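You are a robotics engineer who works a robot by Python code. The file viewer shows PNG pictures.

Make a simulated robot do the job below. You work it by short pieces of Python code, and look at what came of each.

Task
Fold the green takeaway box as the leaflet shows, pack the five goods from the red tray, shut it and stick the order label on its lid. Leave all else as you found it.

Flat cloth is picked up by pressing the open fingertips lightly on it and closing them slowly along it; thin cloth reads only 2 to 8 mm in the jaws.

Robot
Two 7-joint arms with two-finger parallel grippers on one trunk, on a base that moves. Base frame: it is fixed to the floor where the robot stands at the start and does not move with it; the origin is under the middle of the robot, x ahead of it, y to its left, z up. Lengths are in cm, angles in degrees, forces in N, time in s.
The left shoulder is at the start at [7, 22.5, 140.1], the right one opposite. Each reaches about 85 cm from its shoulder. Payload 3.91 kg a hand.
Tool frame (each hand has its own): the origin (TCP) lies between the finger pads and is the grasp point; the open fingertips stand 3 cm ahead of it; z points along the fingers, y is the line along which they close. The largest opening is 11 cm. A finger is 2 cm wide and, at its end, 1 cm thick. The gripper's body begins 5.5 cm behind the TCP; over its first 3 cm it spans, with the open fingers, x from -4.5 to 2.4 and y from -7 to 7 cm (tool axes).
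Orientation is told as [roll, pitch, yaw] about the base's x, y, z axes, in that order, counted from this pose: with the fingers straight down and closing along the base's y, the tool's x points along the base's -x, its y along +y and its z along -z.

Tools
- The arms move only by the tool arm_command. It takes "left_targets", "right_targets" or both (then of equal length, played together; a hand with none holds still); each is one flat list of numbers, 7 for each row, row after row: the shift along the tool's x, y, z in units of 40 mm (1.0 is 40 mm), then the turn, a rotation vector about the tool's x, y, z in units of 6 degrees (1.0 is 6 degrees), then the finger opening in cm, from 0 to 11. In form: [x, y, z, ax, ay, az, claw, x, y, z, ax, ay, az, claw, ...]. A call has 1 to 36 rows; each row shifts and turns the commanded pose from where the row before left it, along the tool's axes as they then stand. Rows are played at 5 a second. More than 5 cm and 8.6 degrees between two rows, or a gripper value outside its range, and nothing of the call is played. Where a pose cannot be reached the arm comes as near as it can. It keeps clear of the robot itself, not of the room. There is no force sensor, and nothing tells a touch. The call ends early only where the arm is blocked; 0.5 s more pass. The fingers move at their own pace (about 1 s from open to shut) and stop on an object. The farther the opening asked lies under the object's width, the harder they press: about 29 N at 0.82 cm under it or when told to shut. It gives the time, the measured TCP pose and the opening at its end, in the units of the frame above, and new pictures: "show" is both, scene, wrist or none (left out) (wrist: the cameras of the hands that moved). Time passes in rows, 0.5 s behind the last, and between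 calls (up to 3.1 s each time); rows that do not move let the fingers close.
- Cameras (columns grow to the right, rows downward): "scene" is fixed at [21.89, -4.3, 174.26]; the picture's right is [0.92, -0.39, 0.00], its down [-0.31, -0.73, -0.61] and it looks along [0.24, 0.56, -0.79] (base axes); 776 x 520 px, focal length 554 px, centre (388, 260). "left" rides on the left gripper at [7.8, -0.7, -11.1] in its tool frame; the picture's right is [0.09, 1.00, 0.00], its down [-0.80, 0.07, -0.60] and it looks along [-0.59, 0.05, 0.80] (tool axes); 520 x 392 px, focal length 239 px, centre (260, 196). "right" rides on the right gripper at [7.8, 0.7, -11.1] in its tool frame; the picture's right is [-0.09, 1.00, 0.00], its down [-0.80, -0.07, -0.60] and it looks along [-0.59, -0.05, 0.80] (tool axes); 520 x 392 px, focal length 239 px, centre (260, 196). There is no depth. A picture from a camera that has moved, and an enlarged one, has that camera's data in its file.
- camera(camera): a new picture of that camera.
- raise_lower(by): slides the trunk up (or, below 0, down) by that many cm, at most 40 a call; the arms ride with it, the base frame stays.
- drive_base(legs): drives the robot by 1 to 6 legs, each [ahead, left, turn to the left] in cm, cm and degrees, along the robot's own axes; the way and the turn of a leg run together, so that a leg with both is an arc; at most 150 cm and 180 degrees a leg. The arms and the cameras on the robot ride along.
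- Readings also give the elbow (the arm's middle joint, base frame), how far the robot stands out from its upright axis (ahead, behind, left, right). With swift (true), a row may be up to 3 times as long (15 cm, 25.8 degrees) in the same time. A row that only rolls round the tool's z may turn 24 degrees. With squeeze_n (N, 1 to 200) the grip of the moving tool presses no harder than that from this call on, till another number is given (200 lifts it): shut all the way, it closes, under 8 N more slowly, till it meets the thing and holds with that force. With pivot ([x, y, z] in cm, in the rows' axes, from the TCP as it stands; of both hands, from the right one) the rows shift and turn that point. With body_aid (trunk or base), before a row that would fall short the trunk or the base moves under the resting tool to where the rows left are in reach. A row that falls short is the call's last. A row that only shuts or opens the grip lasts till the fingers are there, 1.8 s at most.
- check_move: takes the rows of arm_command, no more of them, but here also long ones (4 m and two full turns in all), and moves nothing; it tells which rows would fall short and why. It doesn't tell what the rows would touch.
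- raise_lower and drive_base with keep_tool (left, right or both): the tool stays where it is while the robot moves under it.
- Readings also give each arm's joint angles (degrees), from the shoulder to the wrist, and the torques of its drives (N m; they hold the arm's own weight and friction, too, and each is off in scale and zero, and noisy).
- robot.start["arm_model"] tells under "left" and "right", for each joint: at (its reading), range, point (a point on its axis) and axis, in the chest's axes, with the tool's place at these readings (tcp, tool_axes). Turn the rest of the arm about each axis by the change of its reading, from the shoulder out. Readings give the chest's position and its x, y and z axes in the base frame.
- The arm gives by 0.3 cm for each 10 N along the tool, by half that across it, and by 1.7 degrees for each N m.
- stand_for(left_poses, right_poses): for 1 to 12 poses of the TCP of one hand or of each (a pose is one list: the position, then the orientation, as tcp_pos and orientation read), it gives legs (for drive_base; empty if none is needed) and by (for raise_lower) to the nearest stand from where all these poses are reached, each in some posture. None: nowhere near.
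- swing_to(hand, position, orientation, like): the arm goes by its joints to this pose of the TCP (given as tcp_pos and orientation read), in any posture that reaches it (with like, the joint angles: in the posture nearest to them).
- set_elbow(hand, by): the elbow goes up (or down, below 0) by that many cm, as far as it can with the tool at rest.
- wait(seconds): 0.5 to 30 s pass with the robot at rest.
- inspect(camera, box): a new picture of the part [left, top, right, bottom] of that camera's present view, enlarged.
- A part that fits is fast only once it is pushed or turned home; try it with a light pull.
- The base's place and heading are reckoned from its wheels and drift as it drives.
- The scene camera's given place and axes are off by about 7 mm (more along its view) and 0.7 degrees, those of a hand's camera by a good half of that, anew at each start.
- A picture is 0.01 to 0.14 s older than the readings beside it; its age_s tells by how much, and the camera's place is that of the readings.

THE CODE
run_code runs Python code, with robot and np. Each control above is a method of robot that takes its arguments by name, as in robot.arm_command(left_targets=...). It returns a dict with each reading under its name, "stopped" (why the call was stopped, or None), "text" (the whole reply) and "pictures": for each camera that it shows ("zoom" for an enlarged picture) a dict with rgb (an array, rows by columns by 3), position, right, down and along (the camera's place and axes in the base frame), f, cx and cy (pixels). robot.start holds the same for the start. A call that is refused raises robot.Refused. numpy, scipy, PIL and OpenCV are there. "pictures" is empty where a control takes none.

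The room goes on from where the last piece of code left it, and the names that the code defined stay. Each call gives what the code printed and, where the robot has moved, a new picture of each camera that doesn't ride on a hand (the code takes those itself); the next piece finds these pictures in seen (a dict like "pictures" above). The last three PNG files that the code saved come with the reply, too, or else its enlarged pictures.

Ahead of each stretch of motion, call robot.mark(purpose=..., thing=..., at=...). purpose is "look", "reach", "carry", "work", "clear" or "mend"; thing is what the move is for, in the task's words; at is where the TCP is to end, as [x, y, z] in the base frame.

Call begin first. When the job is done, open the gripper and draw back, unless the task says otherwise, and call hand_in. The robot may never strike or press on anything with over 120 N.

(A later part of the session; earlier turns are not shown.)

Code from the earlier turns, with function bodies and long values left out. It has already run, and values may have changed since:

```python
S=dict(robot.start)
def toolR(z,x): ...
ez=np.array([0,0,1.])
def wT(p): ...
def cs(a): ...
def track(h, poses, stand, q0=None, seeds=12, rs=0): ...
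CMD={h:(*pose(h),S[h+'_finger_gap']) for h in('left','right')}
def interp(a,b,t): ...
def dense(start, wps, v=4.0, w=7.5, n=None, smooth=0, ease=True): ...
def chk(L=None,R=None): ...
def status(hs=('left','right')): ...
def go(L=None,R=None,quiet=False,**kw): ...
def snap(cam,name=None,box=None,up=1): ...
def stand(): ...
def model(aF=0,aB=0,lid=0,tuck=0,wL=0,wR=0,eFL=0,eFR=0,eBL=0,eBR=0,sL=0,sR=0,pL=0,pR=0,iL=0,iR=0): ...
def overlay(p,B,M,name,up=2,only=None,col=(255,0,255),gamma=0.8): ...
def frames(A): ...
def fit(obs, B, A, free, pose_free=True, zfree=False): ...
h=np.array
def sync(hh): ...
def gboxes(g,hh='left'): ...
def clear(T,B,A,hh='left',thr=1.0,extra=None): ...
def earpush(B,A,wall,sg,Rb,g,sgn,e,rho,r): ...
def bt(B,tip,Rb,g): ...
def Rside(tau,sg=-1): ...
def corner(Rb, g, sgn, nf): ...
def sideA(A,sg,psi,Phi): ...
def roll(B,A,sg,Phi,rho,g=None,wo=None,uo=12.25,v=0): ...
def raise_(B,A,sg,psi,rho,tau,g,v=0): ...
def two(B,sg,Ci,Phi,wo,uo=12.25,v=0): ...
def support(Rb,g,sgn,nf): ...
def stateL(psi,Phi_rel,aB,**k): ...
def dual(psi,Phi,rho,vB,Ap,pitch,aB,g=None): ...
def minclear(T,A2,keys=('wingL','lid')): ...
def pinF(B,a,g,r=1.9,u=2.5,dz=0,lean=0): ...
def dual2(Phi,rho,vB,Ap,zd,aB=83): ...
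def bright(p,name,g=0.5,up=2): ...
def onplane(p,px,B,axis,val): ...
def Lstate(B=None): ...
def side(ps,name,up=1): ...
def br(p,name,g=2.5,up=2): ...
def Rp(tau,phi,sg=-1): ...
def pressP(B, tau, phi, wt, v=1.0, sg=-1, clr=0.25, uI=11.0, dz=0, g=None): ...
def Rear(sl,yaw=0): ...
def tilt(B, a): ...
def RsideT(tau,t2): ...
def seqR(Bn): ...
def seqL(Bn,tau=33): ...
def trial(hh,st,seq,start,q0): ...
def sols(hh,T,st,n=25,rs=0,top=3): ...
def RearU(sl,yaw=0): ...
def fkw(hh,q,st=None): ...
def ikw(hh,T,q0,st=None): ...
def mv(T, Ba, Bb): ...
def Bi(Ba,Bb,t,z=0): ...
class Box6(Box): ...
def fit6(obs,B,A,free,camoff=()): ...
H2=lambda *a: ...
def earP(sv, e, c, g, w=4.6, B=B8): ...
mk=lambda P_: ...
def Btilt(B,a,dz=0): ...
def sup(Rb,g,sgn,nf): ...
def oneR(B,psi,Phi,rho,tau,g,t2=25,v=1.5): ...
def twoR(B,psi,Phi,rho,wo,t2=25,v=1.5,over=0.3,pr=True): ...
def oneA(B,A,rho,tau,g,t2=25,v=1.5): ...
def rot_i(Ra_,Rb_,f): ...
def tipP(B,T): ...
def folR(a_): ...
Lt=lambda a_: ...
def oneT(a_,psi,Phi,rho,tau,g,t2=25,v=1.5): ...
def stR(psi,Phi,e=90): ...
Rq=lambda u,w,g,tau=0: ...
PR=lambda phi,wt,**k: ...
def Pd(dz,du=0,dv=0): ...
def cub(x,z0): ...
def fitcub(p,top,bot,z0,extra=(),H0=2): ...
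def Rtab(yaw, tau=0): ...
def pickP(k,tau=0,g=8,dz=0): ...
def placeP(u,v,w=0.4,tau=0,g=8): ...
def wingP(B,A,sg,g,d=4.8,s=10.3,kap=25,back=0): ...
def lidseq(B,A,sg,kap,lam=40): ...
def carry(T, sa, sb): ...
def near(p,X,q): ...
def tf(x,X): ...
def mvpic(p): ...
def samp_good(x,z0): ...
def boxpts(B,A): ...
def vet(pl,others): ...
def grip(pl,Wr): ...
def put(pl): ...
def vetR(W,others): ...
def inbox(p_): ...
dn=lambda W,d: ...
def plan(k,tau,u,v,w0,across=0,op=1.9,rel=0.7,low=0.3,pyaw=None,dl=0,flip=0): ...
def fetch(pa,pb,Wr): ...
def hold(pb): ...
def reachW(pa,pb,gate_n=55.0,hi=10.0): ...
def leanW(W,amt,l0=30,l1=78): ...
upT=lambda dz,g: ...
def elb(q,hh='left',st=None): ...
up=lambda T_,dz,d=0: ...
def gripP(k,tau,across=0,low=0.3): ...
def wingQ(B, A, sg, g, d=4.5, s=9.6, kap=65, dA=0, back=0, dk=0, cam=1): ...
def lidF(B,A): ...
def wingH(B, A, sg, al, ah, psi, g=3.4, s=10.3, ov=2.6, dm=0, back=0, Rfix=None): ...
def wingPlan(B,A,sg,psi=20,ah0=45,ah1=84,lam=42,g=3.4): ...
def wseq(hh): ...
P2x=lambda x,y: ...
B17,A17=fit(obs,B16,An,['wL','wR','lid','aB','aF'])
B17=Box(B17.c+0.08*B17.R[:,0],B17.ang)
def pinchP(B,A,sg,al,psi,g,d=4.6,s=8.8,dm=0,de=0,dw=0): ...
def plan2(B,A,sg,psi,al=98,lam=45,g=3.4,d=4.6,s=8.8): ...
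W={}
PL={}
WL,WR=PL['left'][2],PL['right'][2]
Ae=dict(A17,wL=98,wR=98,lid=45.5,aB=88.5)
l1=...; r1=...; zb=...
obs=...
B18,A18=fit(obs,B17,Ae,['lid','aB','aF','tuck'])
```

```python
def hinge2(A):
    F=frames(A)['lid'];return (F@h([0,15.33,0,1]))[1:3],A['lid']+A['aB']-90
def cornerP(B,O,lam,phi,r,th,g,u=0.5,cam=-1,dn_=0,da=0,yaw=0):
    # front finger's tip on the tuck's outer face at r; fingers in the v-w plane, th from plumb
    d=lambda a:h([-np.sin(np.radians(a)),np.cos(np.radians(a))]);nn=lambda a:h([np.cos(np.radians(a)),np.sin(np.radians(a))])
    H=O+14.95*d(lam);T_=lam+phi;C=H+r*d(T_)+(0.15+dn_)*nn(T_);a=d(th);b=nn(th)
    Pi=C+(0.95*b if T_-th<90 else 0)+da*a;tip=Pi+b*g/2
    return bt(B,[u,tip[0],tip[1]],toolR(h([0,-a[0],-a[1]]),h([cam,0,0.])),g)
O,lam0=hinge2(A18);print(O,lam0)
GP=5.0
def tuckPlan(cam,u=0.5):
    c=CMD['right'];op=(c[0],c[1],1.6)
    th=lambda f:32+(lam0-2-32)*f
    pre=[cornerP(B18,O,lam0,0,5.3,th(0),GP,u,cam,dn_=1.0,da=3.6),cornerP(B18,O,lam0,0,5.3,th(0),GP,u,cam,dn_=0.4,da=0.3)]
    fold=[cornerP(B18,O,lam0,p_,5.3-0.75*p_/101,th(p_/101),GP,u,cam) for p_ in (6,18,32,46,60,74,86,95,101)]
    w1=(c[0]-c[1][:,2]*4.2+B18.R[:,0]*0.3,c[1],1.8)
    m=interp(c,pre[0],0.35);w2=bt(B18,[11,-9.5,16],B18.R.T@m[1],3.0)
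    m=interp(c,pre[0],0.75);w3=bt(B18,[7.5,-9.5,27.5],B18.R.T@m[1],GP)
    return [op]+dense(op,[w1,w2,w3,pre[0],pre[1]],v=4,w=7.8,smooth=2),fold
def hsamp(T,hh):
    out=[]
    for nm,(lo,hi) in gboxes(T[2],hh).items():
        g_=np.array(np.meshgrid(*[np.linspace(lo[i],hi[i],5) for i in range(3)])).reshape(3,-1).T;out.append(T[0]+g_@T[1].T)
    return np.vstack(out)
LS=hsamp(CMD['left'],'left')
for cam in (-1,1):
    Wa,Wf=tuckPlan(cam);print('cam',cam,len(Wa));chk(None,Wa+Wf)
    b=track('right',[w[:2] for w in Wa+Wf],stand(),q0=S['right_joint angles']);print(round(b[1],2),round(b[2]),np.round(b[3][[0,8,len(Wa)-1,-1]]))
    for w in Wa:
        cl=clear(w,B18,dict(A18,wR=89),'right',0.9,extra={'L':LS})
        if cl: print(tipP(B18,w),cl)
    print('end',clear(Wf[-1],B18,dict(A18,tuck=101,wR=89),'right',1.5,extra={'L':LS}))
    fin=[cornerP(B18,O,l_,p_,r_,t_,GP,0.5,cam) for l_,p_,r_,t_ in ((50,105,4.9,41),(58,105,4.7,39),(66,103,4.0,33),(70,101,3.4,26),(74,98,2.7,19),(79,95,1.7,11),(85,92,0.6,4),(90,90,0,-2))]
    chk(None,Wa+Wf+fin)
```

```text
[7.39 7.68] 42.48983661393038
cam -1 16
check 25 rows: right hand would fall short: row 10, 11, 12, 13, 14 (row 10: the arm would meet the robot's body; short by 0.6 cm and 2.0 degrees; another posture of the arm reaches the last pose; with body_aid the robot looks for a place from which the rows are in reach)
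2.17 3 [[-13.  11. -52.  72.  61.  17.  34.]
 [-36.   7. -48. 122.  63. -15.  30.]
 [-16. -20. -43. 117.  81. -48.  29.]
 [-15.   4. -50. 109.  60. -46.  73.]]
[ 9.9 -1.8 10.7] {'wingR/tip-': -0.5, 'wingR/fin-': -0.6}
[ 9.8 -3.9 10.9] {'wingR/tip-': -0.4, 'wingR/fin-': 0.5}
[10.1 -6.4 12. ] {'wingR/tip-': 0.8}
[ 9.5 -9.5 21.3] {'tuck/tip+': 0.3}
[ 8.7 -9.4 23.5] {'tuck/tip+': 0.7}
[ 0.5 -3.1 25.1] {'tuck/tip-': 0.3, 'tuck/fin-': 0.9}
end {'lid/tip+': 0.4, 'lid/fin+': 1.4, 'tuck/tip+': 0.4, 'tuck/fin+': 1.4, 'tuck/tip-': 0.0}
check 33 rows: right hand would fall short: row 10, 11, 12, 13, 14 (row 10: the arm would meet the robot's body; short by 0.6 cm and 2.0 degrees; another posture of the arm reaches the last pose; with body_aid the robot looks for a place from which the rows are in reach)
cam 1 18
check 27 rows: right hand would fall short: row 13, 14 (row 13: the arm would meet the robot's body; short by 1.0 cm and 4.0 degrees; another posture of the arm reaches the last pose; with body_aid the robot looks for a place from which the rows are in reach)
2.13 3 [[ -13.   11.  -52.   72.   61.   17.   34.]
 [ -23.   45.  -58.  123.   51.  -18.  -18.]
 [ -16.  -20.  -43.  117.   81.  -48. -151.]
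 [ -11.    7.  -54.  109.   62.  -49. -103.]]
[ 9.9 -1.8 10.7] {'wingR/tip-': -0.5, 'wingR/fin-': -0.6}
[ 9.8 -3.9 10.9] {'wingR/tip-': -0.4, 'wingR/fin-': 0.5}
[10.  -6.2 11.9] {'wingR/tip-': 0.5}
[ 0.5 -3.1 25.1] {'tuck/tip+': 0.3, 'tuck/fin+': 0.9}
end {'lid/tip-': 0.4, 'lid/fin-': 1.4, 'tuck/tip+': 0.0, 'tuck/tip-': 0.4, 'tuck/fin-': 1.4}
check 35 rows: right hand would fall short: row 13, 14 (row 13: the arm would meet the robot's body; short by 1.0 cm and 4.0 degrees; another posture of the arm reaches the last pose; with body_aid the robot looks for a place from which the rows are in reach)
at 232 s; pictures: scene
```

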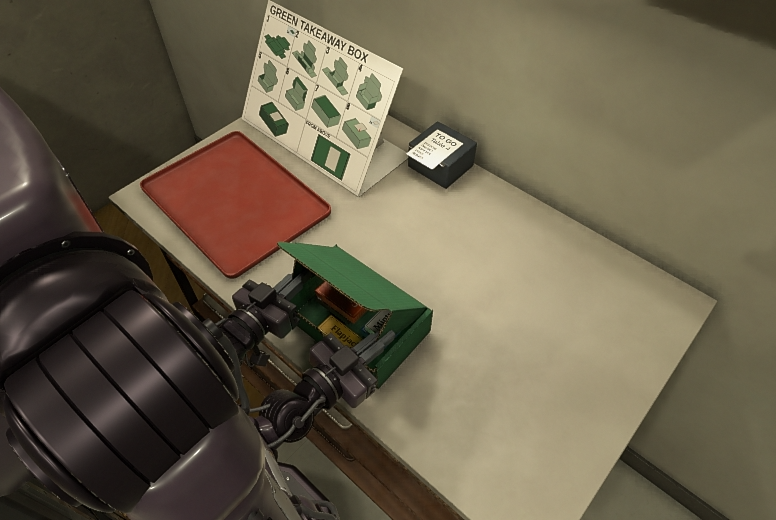

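```python
def cornerP(B,O,lam,phi,r,th,g,u=2.0,cam=-1,dn_=0,da=0,be=15):
    d=lambda a:h([0,-np.sin(np.radians(a)),np.cos(np.radians(a))]);nn=lambda a:h([0,np.cos(np.radians(a)),np.sin(np.radians(a))])
    H=h([u,*O])+14.95*d(lam);T_=lam+phi;C=H+r*d(T_)+(0.15+dn_)*nn(T_);a=d(th);b=nn(th);cb,sb=cs(be);U=h([1.,0,0])
    Pi=C+(0.95*b if T_-th<90 else 0)+da*a;tip=Pi+b*g/2+a*0.85*sb
    return bt(B,tip,toolR(-(a*cb+U*sb),cam*(U*cb-a*sb)),g)
def tuckPlan(cam,u,be):
    c=CMD['right'];op=(c[0],c[1],2.8)
    th=lambda f:30+(lam0-2-30)*f
    pre=[cornerP(B18,O,lam0,0,5.2,th(0),GP,u+1.0,cam,dn_=1.5,da=3.8,be=be),cornerP(B18,O,lam0,0,5.2,th(0),GP,u,cam,dn_=0.45,da=0.3,be=be)]
    fold=[cornerP(B18,O,lam0,p_,5.2-0.55*p_/101,th(p_/101),GP,u,cam,be=be) for p_ in (6,18,32,46,60,74,86,95,101)]
    w1=(c[0]-c[1][:,2]*4.6+B18.R[:,0]*0.7,c[1],2.8)
    m=interp(c,pre[0],0.3);w2=bt(B18,[16,-6.5,15],B18.R.T@m[1],3.0)
    m=interp(c,pre[0],0.75);w3=bt(B18,[15,-3.5,27.5],B18.R.T@m[1],GP)
    return [op]+dense(op,[w1,w2,w3,pre[0],pre[1]],v=4,w=7.8,smooth=2),fold
FIN=((50,105,4.9,41),(58,105,4.7,39),(66,103,4.0,33),(70,101,3.4,26),(74,98,2.7,19),(79,95,1.7,11),(85,92,0.6,4),(90,90,0,-2))
for cam,u,be in ((-1,2,15),(1,2,15)):
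    Wa,Wf=tuckPlan(cam,u,be);print('cam',cam,len(Wa))
    b=track('right',[w[:2] for w in Wa+Wf],stand(),q0=S['right_joint angles']);print(round(b[1],2),round(b[2]),np.round(b[3][[0,8,len(Wa)-1,-1]]))
    for w in Wa:
        cl=clear(w,B18,dict(A18,wR=89),'right',0.9,extra={'L':LS})
        if cl: print(tipP(B18,w),cl)
    print('end',clear(Wf[-1],B18,dict(A18,tuck=101,wR=89),'right',1.5,extra={'L':LS}))
    fin=[cornerP(B18,O,l_,p_,r_,t_,GP,u,cam,be=be) for l_,p_,r_,t_ in FIN]
    chk(None,Wa+Wf+fin)
```

```text
cam -1 17
0.0 7 [[-13.  11. -52.  72.  61.  17.  34.]
 [-30.  28. -38. 126.  50. -34.  50.]
 [-16.   1. -34. 127.  41. -77.  72.]
 [-25.  12. -31. 119.  12. -48. 102.]]
[ 9.9 -1.8 10.7] {'wingR/tip-': 0.0, 'wingR/fin-': 0.0}
[10.  -3.9 10.9] {'wingR/tip-': 0.3, 'wingR/fin-': 0.7}
[11.3 -6.1 11.8] {'wingR/tip+': 0.8}
[12.8 -6.4 12.8] {'wingR/tip+': 0.6}
[ 2.  -3.1 25.1] {'tuck/tip-': 0.4, 'tuck/fin-': 0.7}
end {'lid/tip+': 0.3, 'lid/fin+': 1.2, 'tuck/tip+': 0.3, 'tuck/fin+': 1.2, 'tuck/tip-': 0.1}
check 34 rows: every row is in reach
cam 1 17
0.0 6 [[-13.  11. -52.  72.  61.  17.  34.]
 [-16.  64. -54. 123.  37. -15.   6.]
 [ 38.  41. -62. 125. -65. -56.  43.]
 [ 32.  47. -90. 118.  14. -55. -15.]]
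[ 9.9 -1.8 10.7] {'wingR/tip-': 0.0, 'wingR/fin-': 0.0}
[10.  -4.  10.9] {'wingR/tip-': 0.3, 'wingR/fin-': 0.7}
[12.7 -6.4 12.9] {'wingR/tip+': 0.8}
[ 2.  -3.1 25.1] {'tuck/tip+': 0.4, 'tuck/fin+': 0.7}
end {'lid/tip-': 0.3, 'lid/fin-': 1.2, 'tuck/tip+': 0.1, 'tuck/tip-': 0.3, 'tuck/fin-': 1.2}
check 34 rows: every row is in reach
at 232 s; pictures: scene
```

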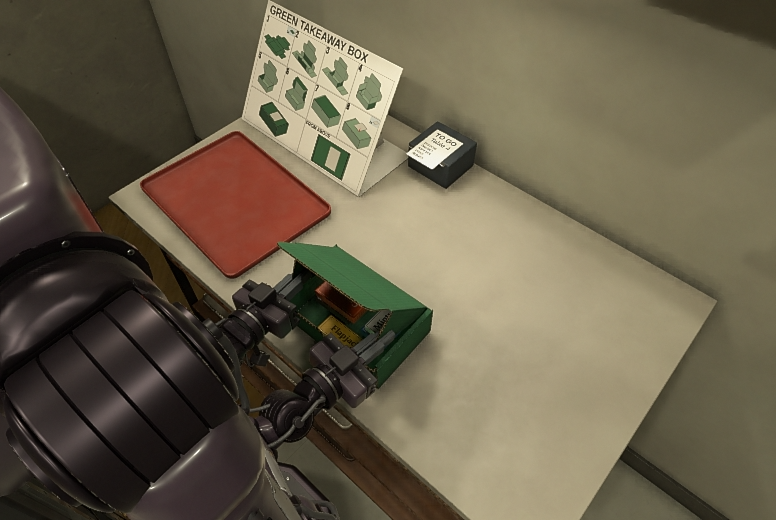

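```python
c=CMD['right'];op=(c[0],c[1],3.0);UT=2.0;BE=15
th=lambda f:30+(lam0-2-30)*f
pre0=cornerP(B18,O,lam0,0,5.2,th(0),GP,UT+0.5,-1,dn_=1.5,da=2.6,be=BE)
w1=(c[0]-c[1][:,2]*5.6+B18.R[:,0]*0.8,c[1],3.0)
m=interp(c,pre0,0.3);w2=bt(B18,[16,-7.5,15],B18.R.T@m[1],3.0)
m=interp(c,pre0,0.75);w3=bt(B18,[15,-3.5,28],B18.R.T@m[1],GP)
Wa=dense(op,[w1,w2,w3,pre0],v=4,w=7.8,smooth=2)
for w in Wa:
    cl=clear(w,B18,dict(A18,wR=89),'right',0.9,extra={'L':LS})
    if cl: print(tipP(B18,w),cl)
if chk(None,[op]+Wa):
    robot.mark(purpose='clear',thing="right wing of the box's lid",at=c[0].tolist());go(None,[op],quiet=True)
    robot.mark(purpose='reach',thing="front tuck of the box's lid",at=pre0[0].tolist());go(None,Wa)
    Ac=dict(A18,wR=89)
    r1=snap('right');overlay(r1,B18,model(**Ac),'r1.png',up=2)
    zb=snap('scene',box=[250,160,480,410]);overlay(zb,B18,model(**Ac),'zb.png',up=2)
```

```text
[10.  -3.9 10.9] {'wingR/tip-': 0.4, 'wingR/fin-': 0.7}
check 17 rows: every row is in reach
t 236.9
right T [ 50.92  25.12 112.45] err(tool) [0.17 0.11 0.11] 0.2 gap 5.01 q [-11.   8. -37. 131.  38. -82.  84.] tau [7.85, -1.78, 0.22, 12.36, -0.33, 0.5, 0.08]
at 237 s; pictures: scene, r1.png, zb.png
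```

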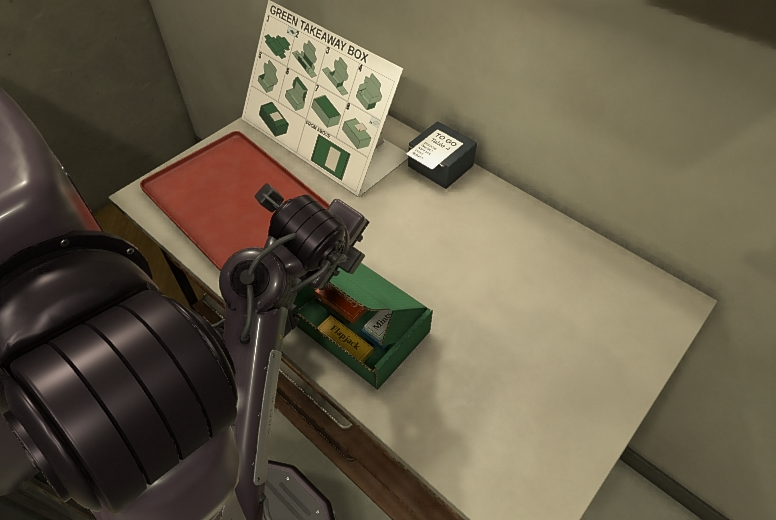

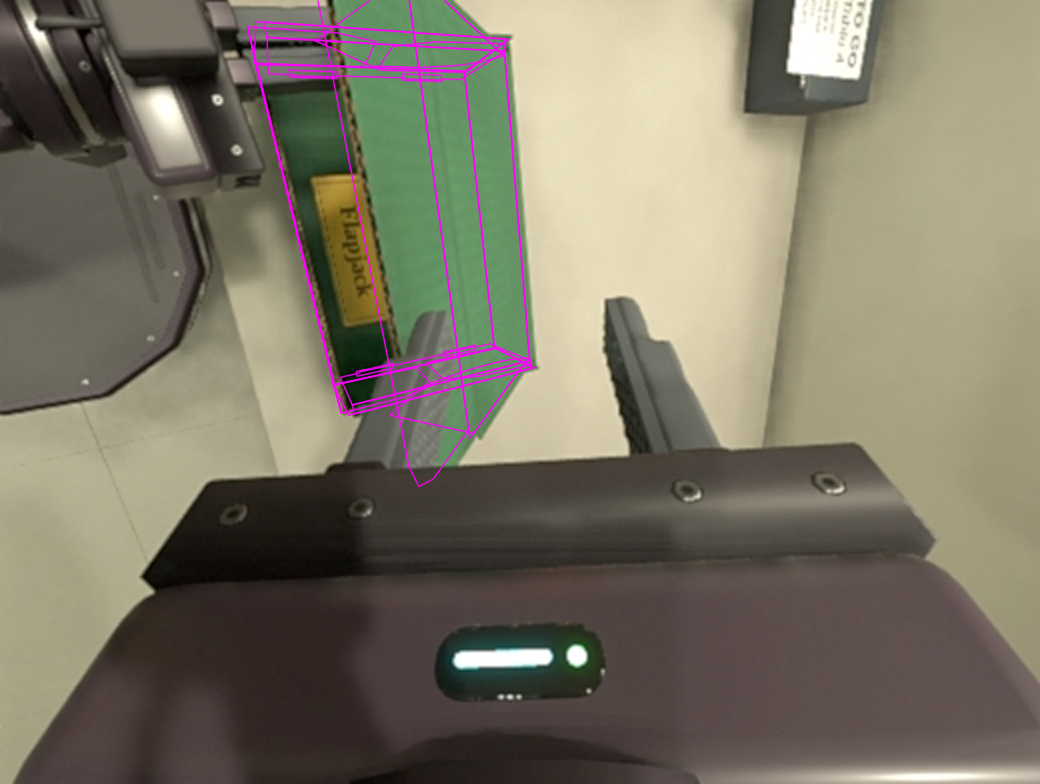

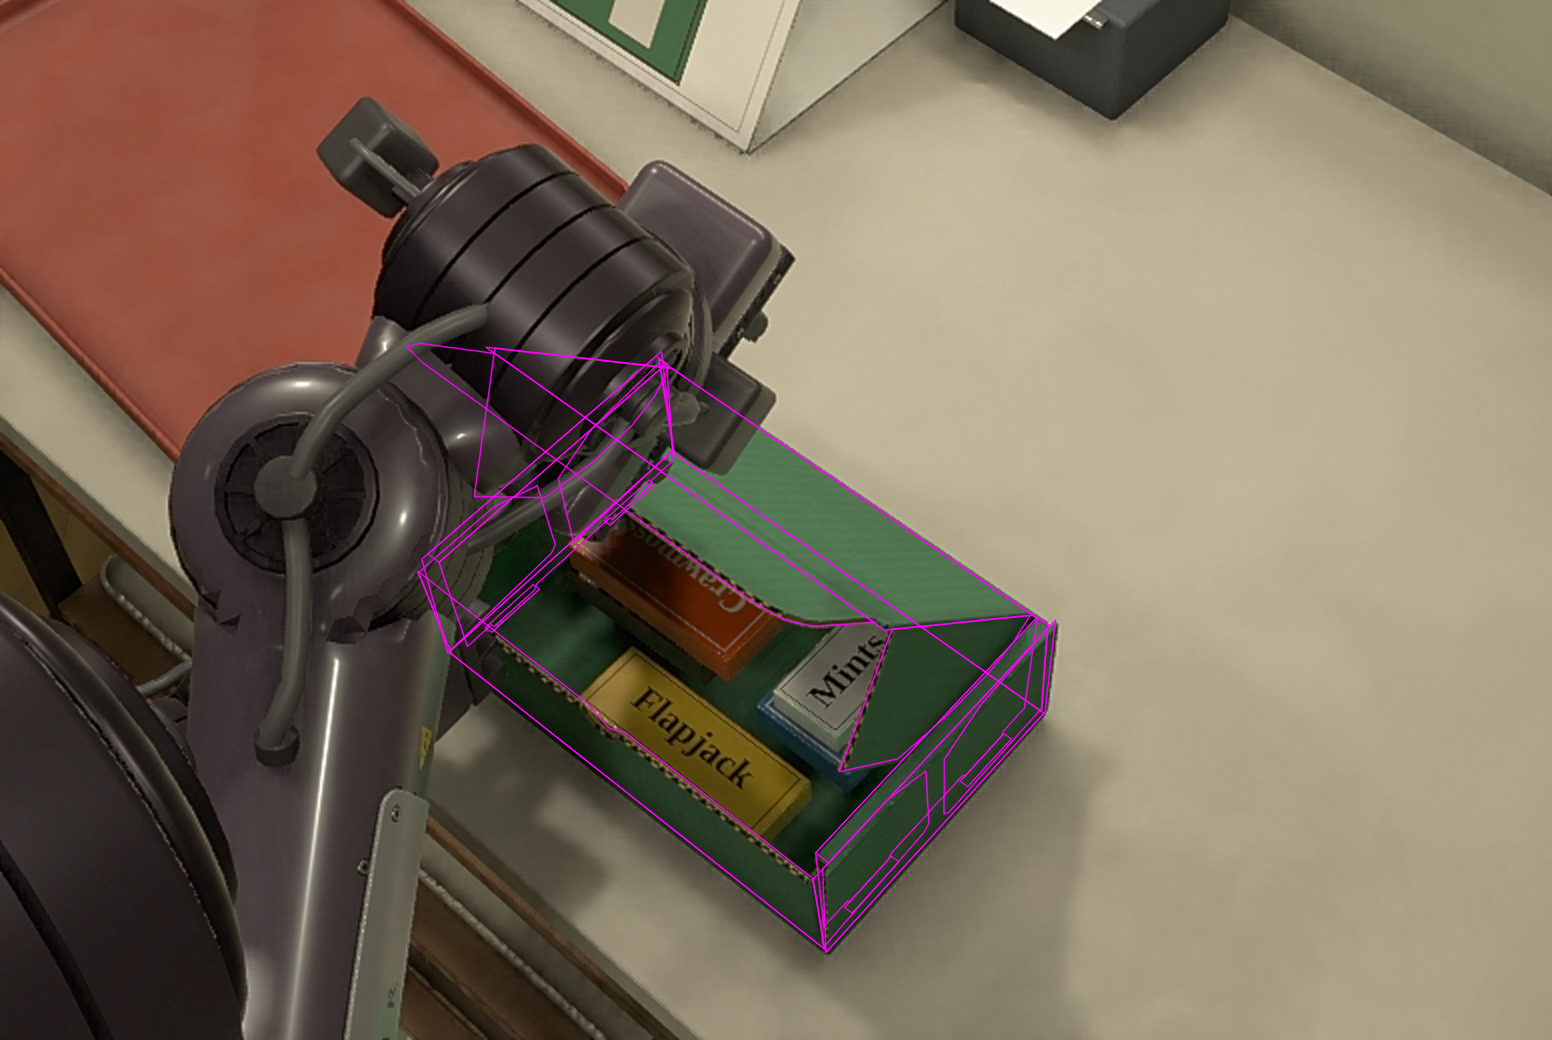

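```python
Wf=[cornerP(B18,O,lam0,0,5.2,th(0),GP,UT,-1,dn_=0.6,da=0.8,be=BE)]+[cornerP(B18,O,lam0,p_,5.2-0.65*p_/98,th(p_/98),GP,UT,-1,be=BE) for p_ in (4,16,30,44,58,72,84,93,98)]
if chk(None,Wf):
    robot.mark(purpose='work',thing="fold the front tuck of the box's lid",at=Wf[-1][0].tolist());go(None,Wf);status(['left'])
    Ac=dict(A18,wR=89,tuck=98)
    r1=snap('right');overlay(r1,B18,model(**Ac),'r1.png',up=2)
    zb=snap('scene',box=[250,160,480,410]);overlay(zb,B18,model(**Ac),'zb.png',up=2)
```

```text
check 10 rows: every row is in reach
t 239.3
right T [ 49.75  25.56 101.57] err(tool) [ 0.21  0.07 -0.12] 0.2 gap 5.01 q [-32.  -4. -23. 119.  10. -47.  84.] tau [0.65, -2.13, -1.86, 10.28, -0.2, 0.36, 0.13]
left T [50.45 38.31 93.07] err(tool) [ 0.01  0.08 -0.01] 0.6 gap 0.24 q [-21.  -2. -35.  72.  48.  29.  19.] tau [1.05, -6.18, -2.8, 6.69, 0.41, 1.25, 0.17]
at 239 s; pictures: scene, r1.png, zb.png
```

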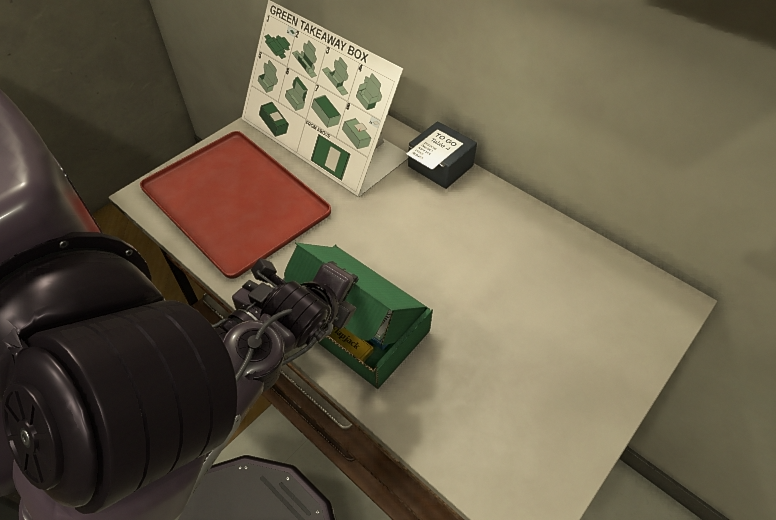

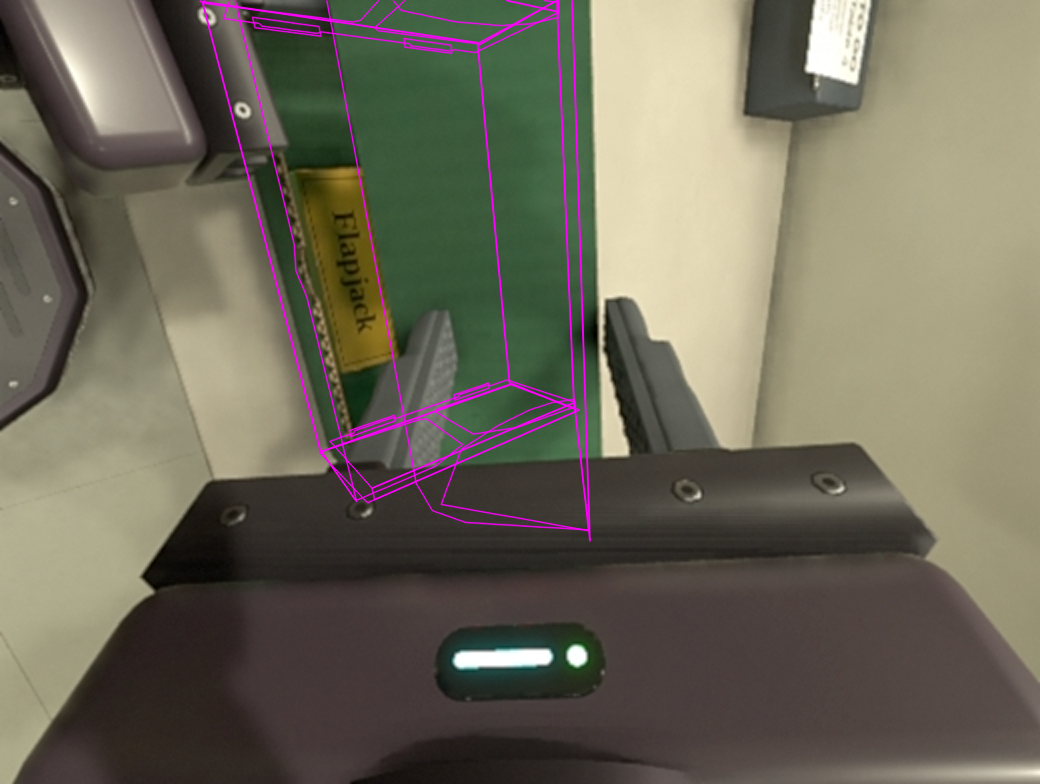

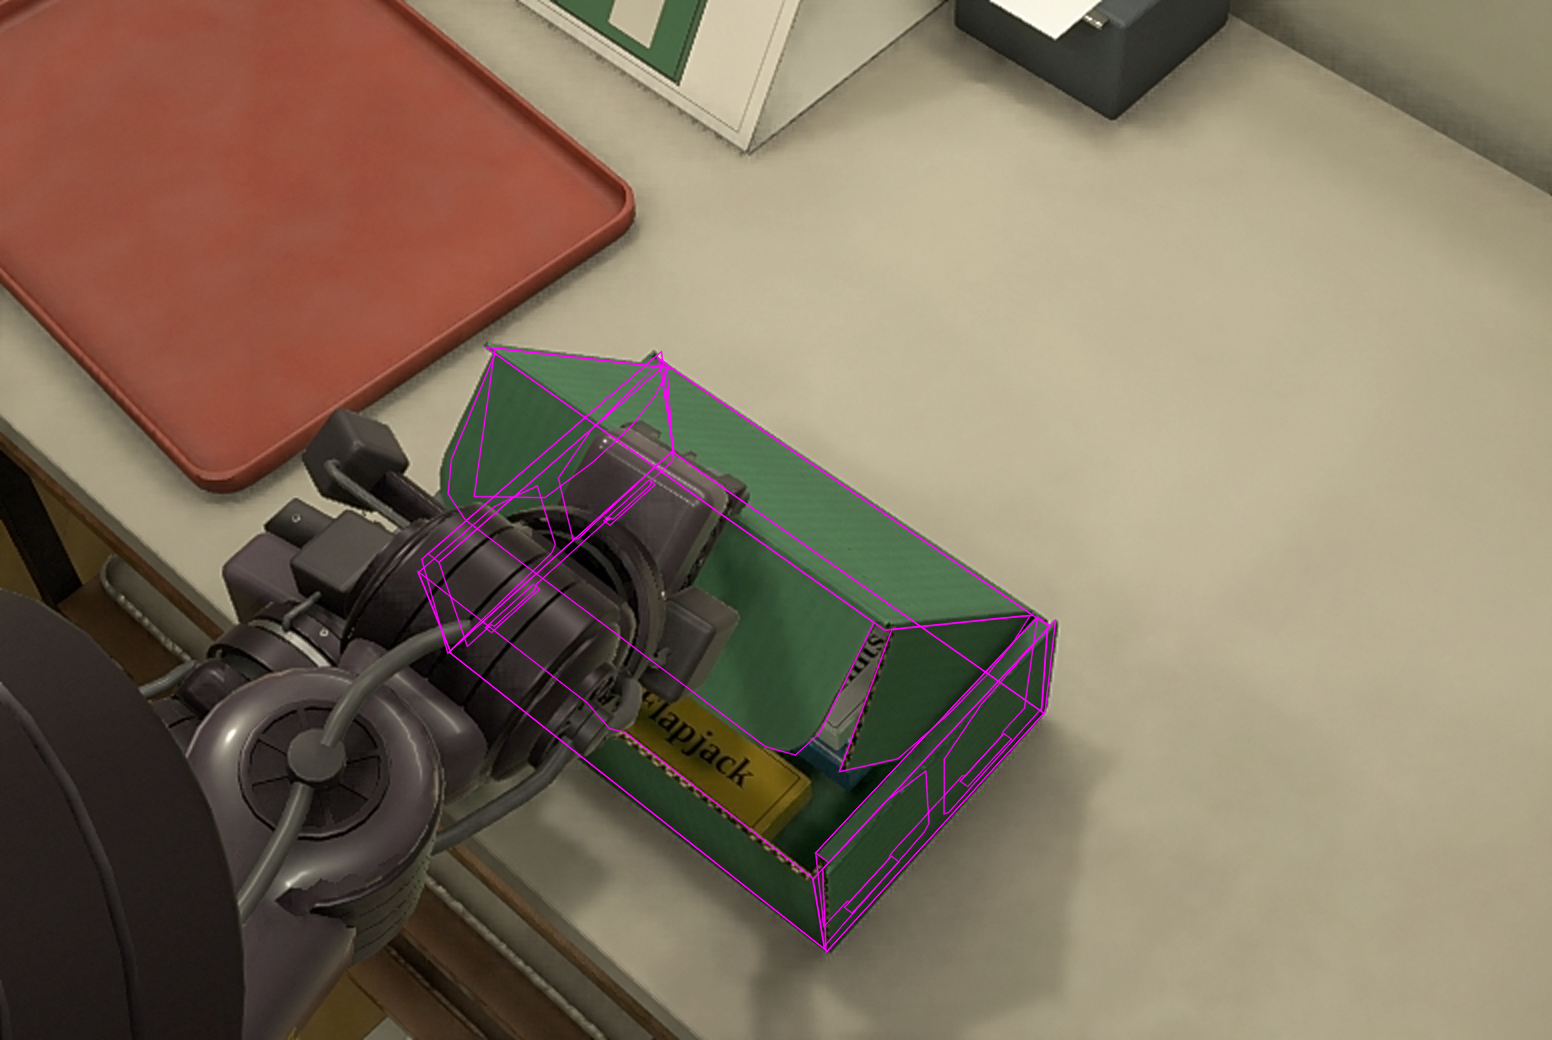

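```python
c=CMD['left'];op=(c[0]-ez*0.15,c[1],2.9)
w1=(c[0]-c[1][:,2]*5.0-B18.R[:,0]*0.9-ez*0.15,c[1],2.9)
def flatR(B,pitch,yaw=0):
    cp,sp=cs(pitch);cy,sy=cs(yaw);f=h([sy,cy,0]);return toolR(f*cp-ez*sp,-f*sp-ez*cp)
w2=bt(B18,[-14.5,-8.5,11.5],flatR(B18,16,4),2.9)
WL=dense(op,[w1,w2],v=3,w=7,smooth=1)
RS=hsamp(CMD['right'],'right')
for w in WL: print(tipP(B18,w),clear(w,B18,dict(A18,wL=89,tuck=97),'left',1.0,extra={'R':RS}))
if chk([op]+WL):
    robot.mark(purpose='clear',thing="left wing of the box's lid",at=w2[0].tolist());go([op]+WL);print(np.round(wT(h(S['left_elbow']))))
    Ac=dict(A18,wR=89,wL=89,tuck=97)
    r1=snap('right');overlay(r1,B18,model(**Ac),'r1.png',up=2)
    l1=snap('left');overlay(l1,B18,model(**Ac),'l1.png',up=2)
    zb=snap('scene',box=[250,160,480,410]);overlay(zb,B18,model(**Ac),'zb.png',up=2)
```

```text
[-10.4  -3.2  10.7] {'tuck/fin-': 0.9, 'wingL/tip+': 0.8, 'wingL/fin+': 0.8}
[-10.9  -5.9  10.9] {'tuck/tip-': 0.9, 'tuck/fin-': 0.9}
[-12.3  -7.4  11.2] {}
[-13.7  -8.1  11.4] {}
[-14.5  -8.5  11.5] {}
check 6 rows: every row is in reach
t 241.5
left T [43.67 42.58 94.4 ] err(tool) [ 0.05 -0.09 -0.01] 0.5 gap 2.9 q [-34.  19. -40.  96.  43.  13.  14.] tau [-1.7, -0.52, -0.37, 5.11, 0.41, 0.59, -0.06]
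[  3.  60. 119.]
at 242 s; pictures: scene, r1.png, l1.png, zb.png
```

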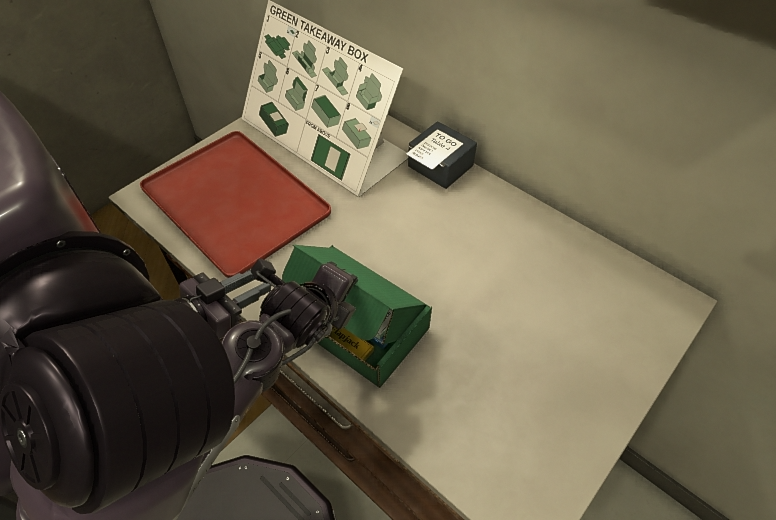

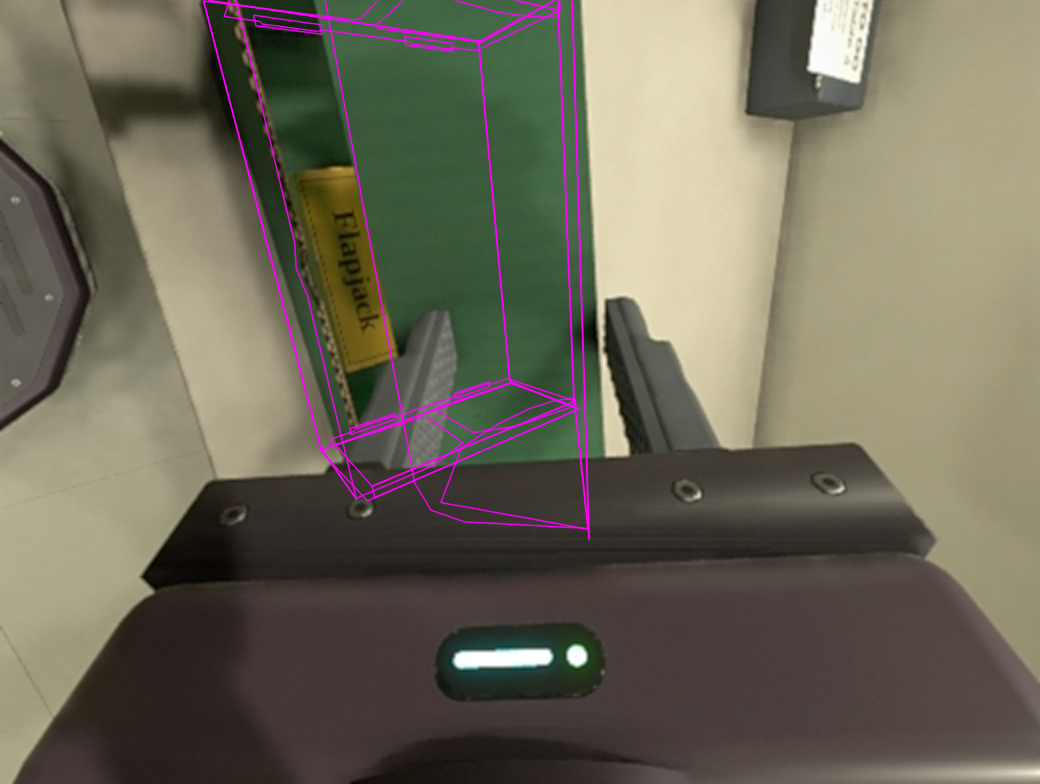

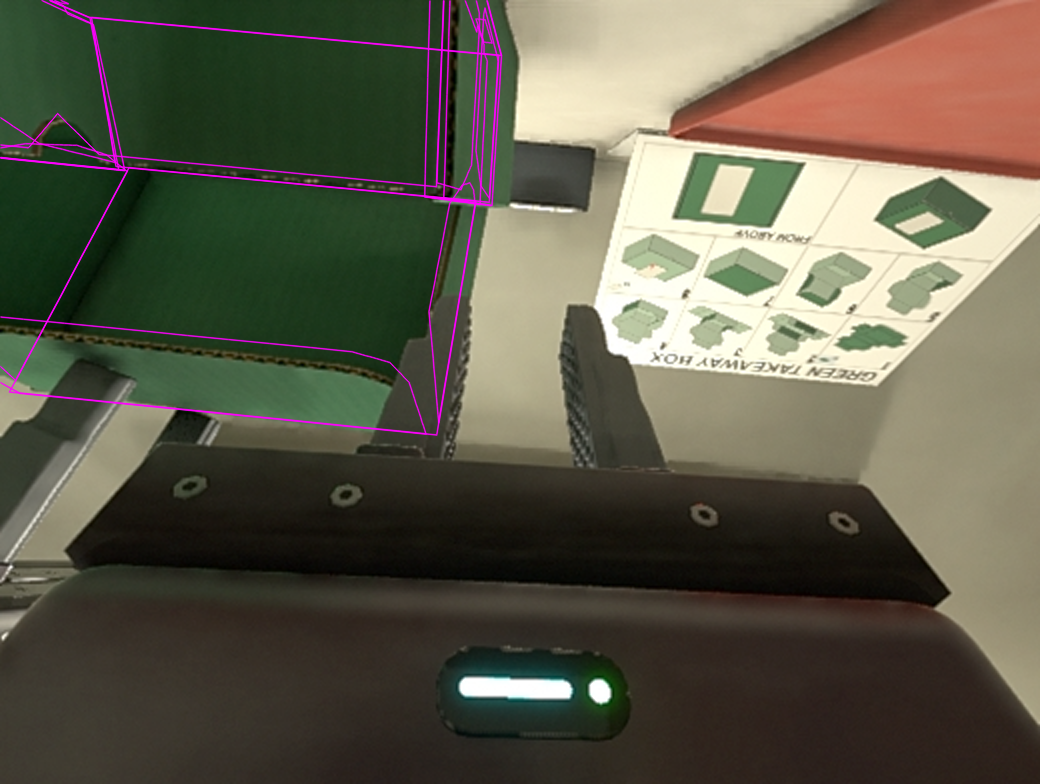

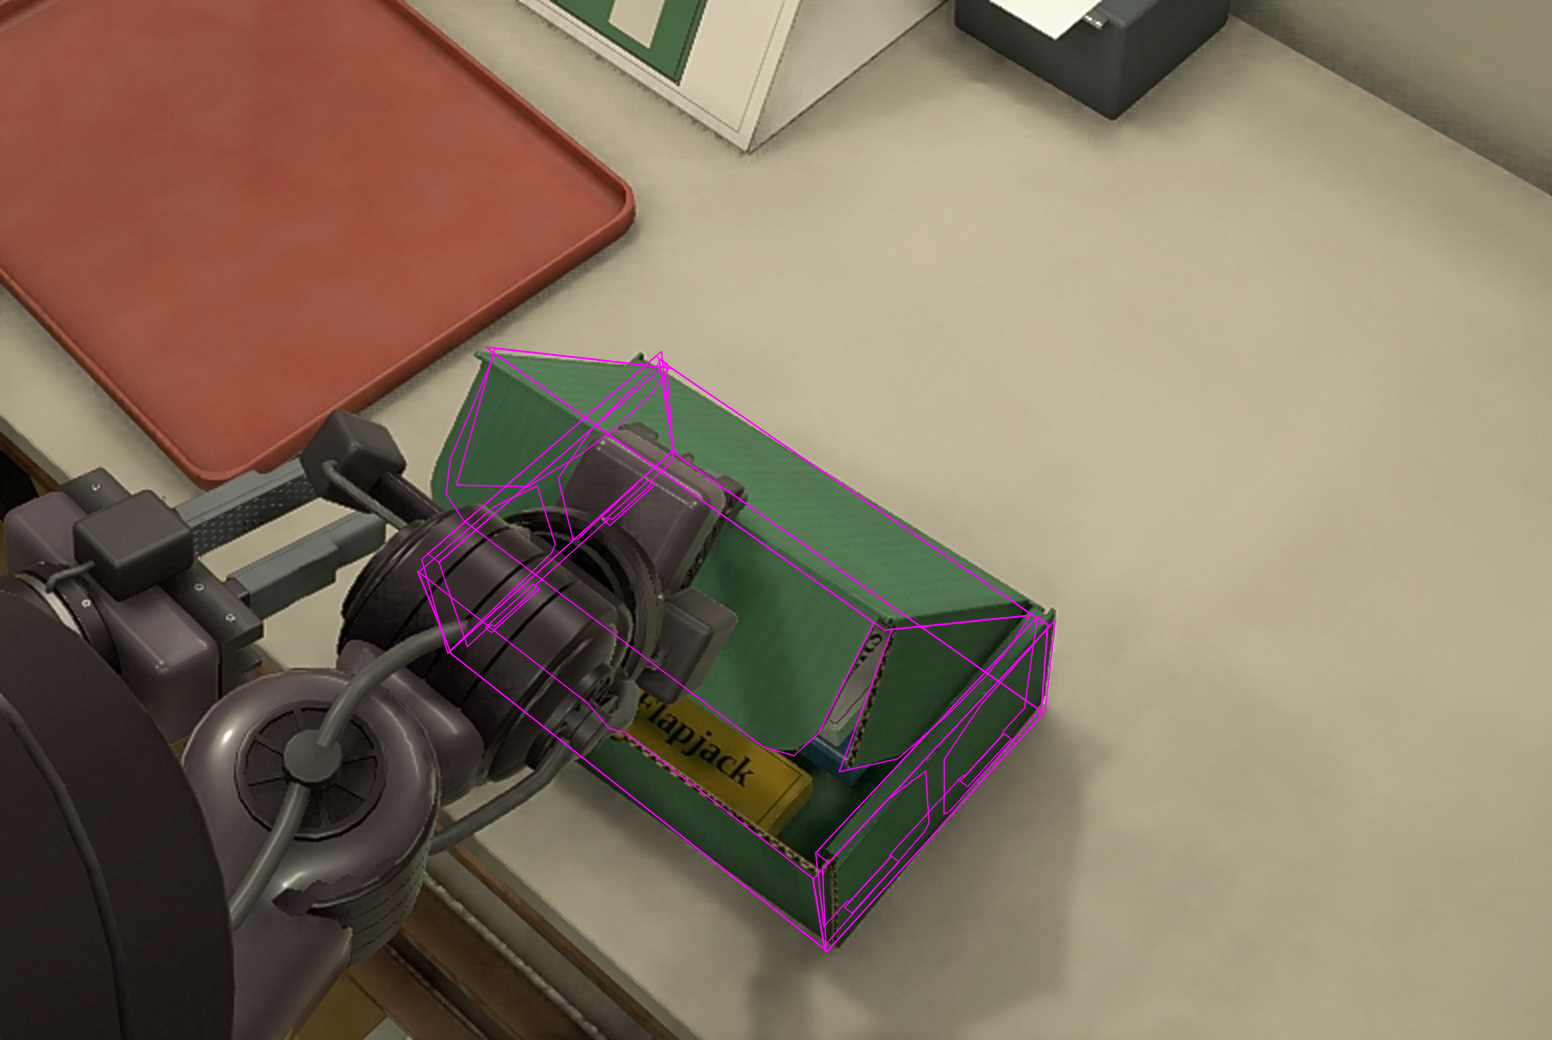

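```python
obs=[(zb,'lid',(-10.73,30.28,-0.15),P2x(477,353)),(zb,'lid',(10.73,30.28,-0.15),P2x(889,622)),(zb,'wingR',(17.43,15.33+11.8,0),P2x(849,765)),(zb,'base',(11.8,7.75,0),P2x(1045,706)),(zb,'base',(11.8,-7.75,0),P2x(838,946)),
(zb,'outerR',(19.6,7.7,-0.15),P2x(1055,612)),(zb,'outerL',(-19.6,7.7,-0.15),P2x(640,353)),(zb,'front',(11.6,-15.2,0),P2x(829,874)),(zb,'tuck',(9.7,36.75,0),P2x(796,750)),(zb,'lid',(10.73,15.33,-0.15),P2x(1030,605)),
(l1,'front',(-11.6,-15.2,-0.15),P2x(450,194)),(l1,'outerL',(-19.6,7.7,-0.15),P2x(510,206)),(l1,'front',(1.1,-15.2,0),P2x(38,153))]
B19,A19=fit(obs,B18,Ac,['lid','aB','aF','tuck'])
O,lam1=hinge2(A19);print(O,lam1)
cur=CMD['right'];print('tip now',tipP(B19,cur))
def rr(lam,phi,th_,g=GP,cl=0.0): return (g*np.cos(np.radians(lam-th_))+0.15*np.cos(np.radians(phi))-0.15-cl)/np.sin(np.radians(phi))
UT=2.2
W=[cornerP(B19,O,l_,p_,rr(l_,p_,t_,cl=c_),t_,GP,UT,-1,be=BE) for l_,p_,t_,c_ in ((lam1+1,100,40,0.25),(48,103,40,0.1),(53,105,40,0),(57,106,39,0),(59,106,38.5,0))]
for w in W: print(tipP(B19,w))
Ac=dict(A19,tuck=106,lid=59+90-A19['aB']);print(clear(W[-1],B19,Ac,'right',1.5))
if chk(None,W):
    robot.mark(purpose='work',thing="shut the box's lid, feeding the tuck inside the front wall",at=W[-1][0].tolist());go(None,W)
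    r1=snap('right');overlay(r1,B19,model(**Ac),'r1.png',up=2)
    l1=snap('left');overlay(l1,B19,model(**Ac),'l1.png',up=2)
    zb=snap('scene',box=[270,210,450,400]);overlay(zb,B19,model(**Ac),'zb.png',up=2)
```

```text
T [55.45 28.54 82.12] ang-TA -85.81 {'lid': 40.3, 'aB': 92.2, 'aF': 89.5, 'tuck': 94.5} res cm [-0.01 -0.08  0.03 -0.05 -0.11  0.08 -0.08 -0.18 -0.13  0.17 -0.05 -0.07  0.15 -0.05 -0.   -0.29  0.03  0.12 -0.02 -0.11 -0.55 -0.24 -0.55  0.08
 -0.03 -0.12]
[7.35 7.67] 42.46020276803333
tip now [ 2.  -3.9 17.1]
[ 2.2 -4.  16.7]
[ 2.2 -4.4 15.3]
[ 2.2 -4.8 14. ]
[ 2.2 -4.9 13.1]
[ 2.2 -5.  12.6]
{'lid/tip+': 0.0, 'lid/fin+': 0.8, 'tuck/tip+': 1.0, 'tuck/fin+': 1.0, 'tuck/tip-': 0.1}
check 5 rows: every row is in reach
t 242.9
right T [48.82 25.18 97.24] err(tool) [ 0.17  0.1  -0.18] 0.4 gap 5.07 q [-33.  -4. -18. 113.   2. -43.  88.] tau [2.7, -2.96, -2.71, 11.47, -0.42, 0.73, 0.1]
at 243 s; pictures: scene, r1.png, l1.png, zb.png
```

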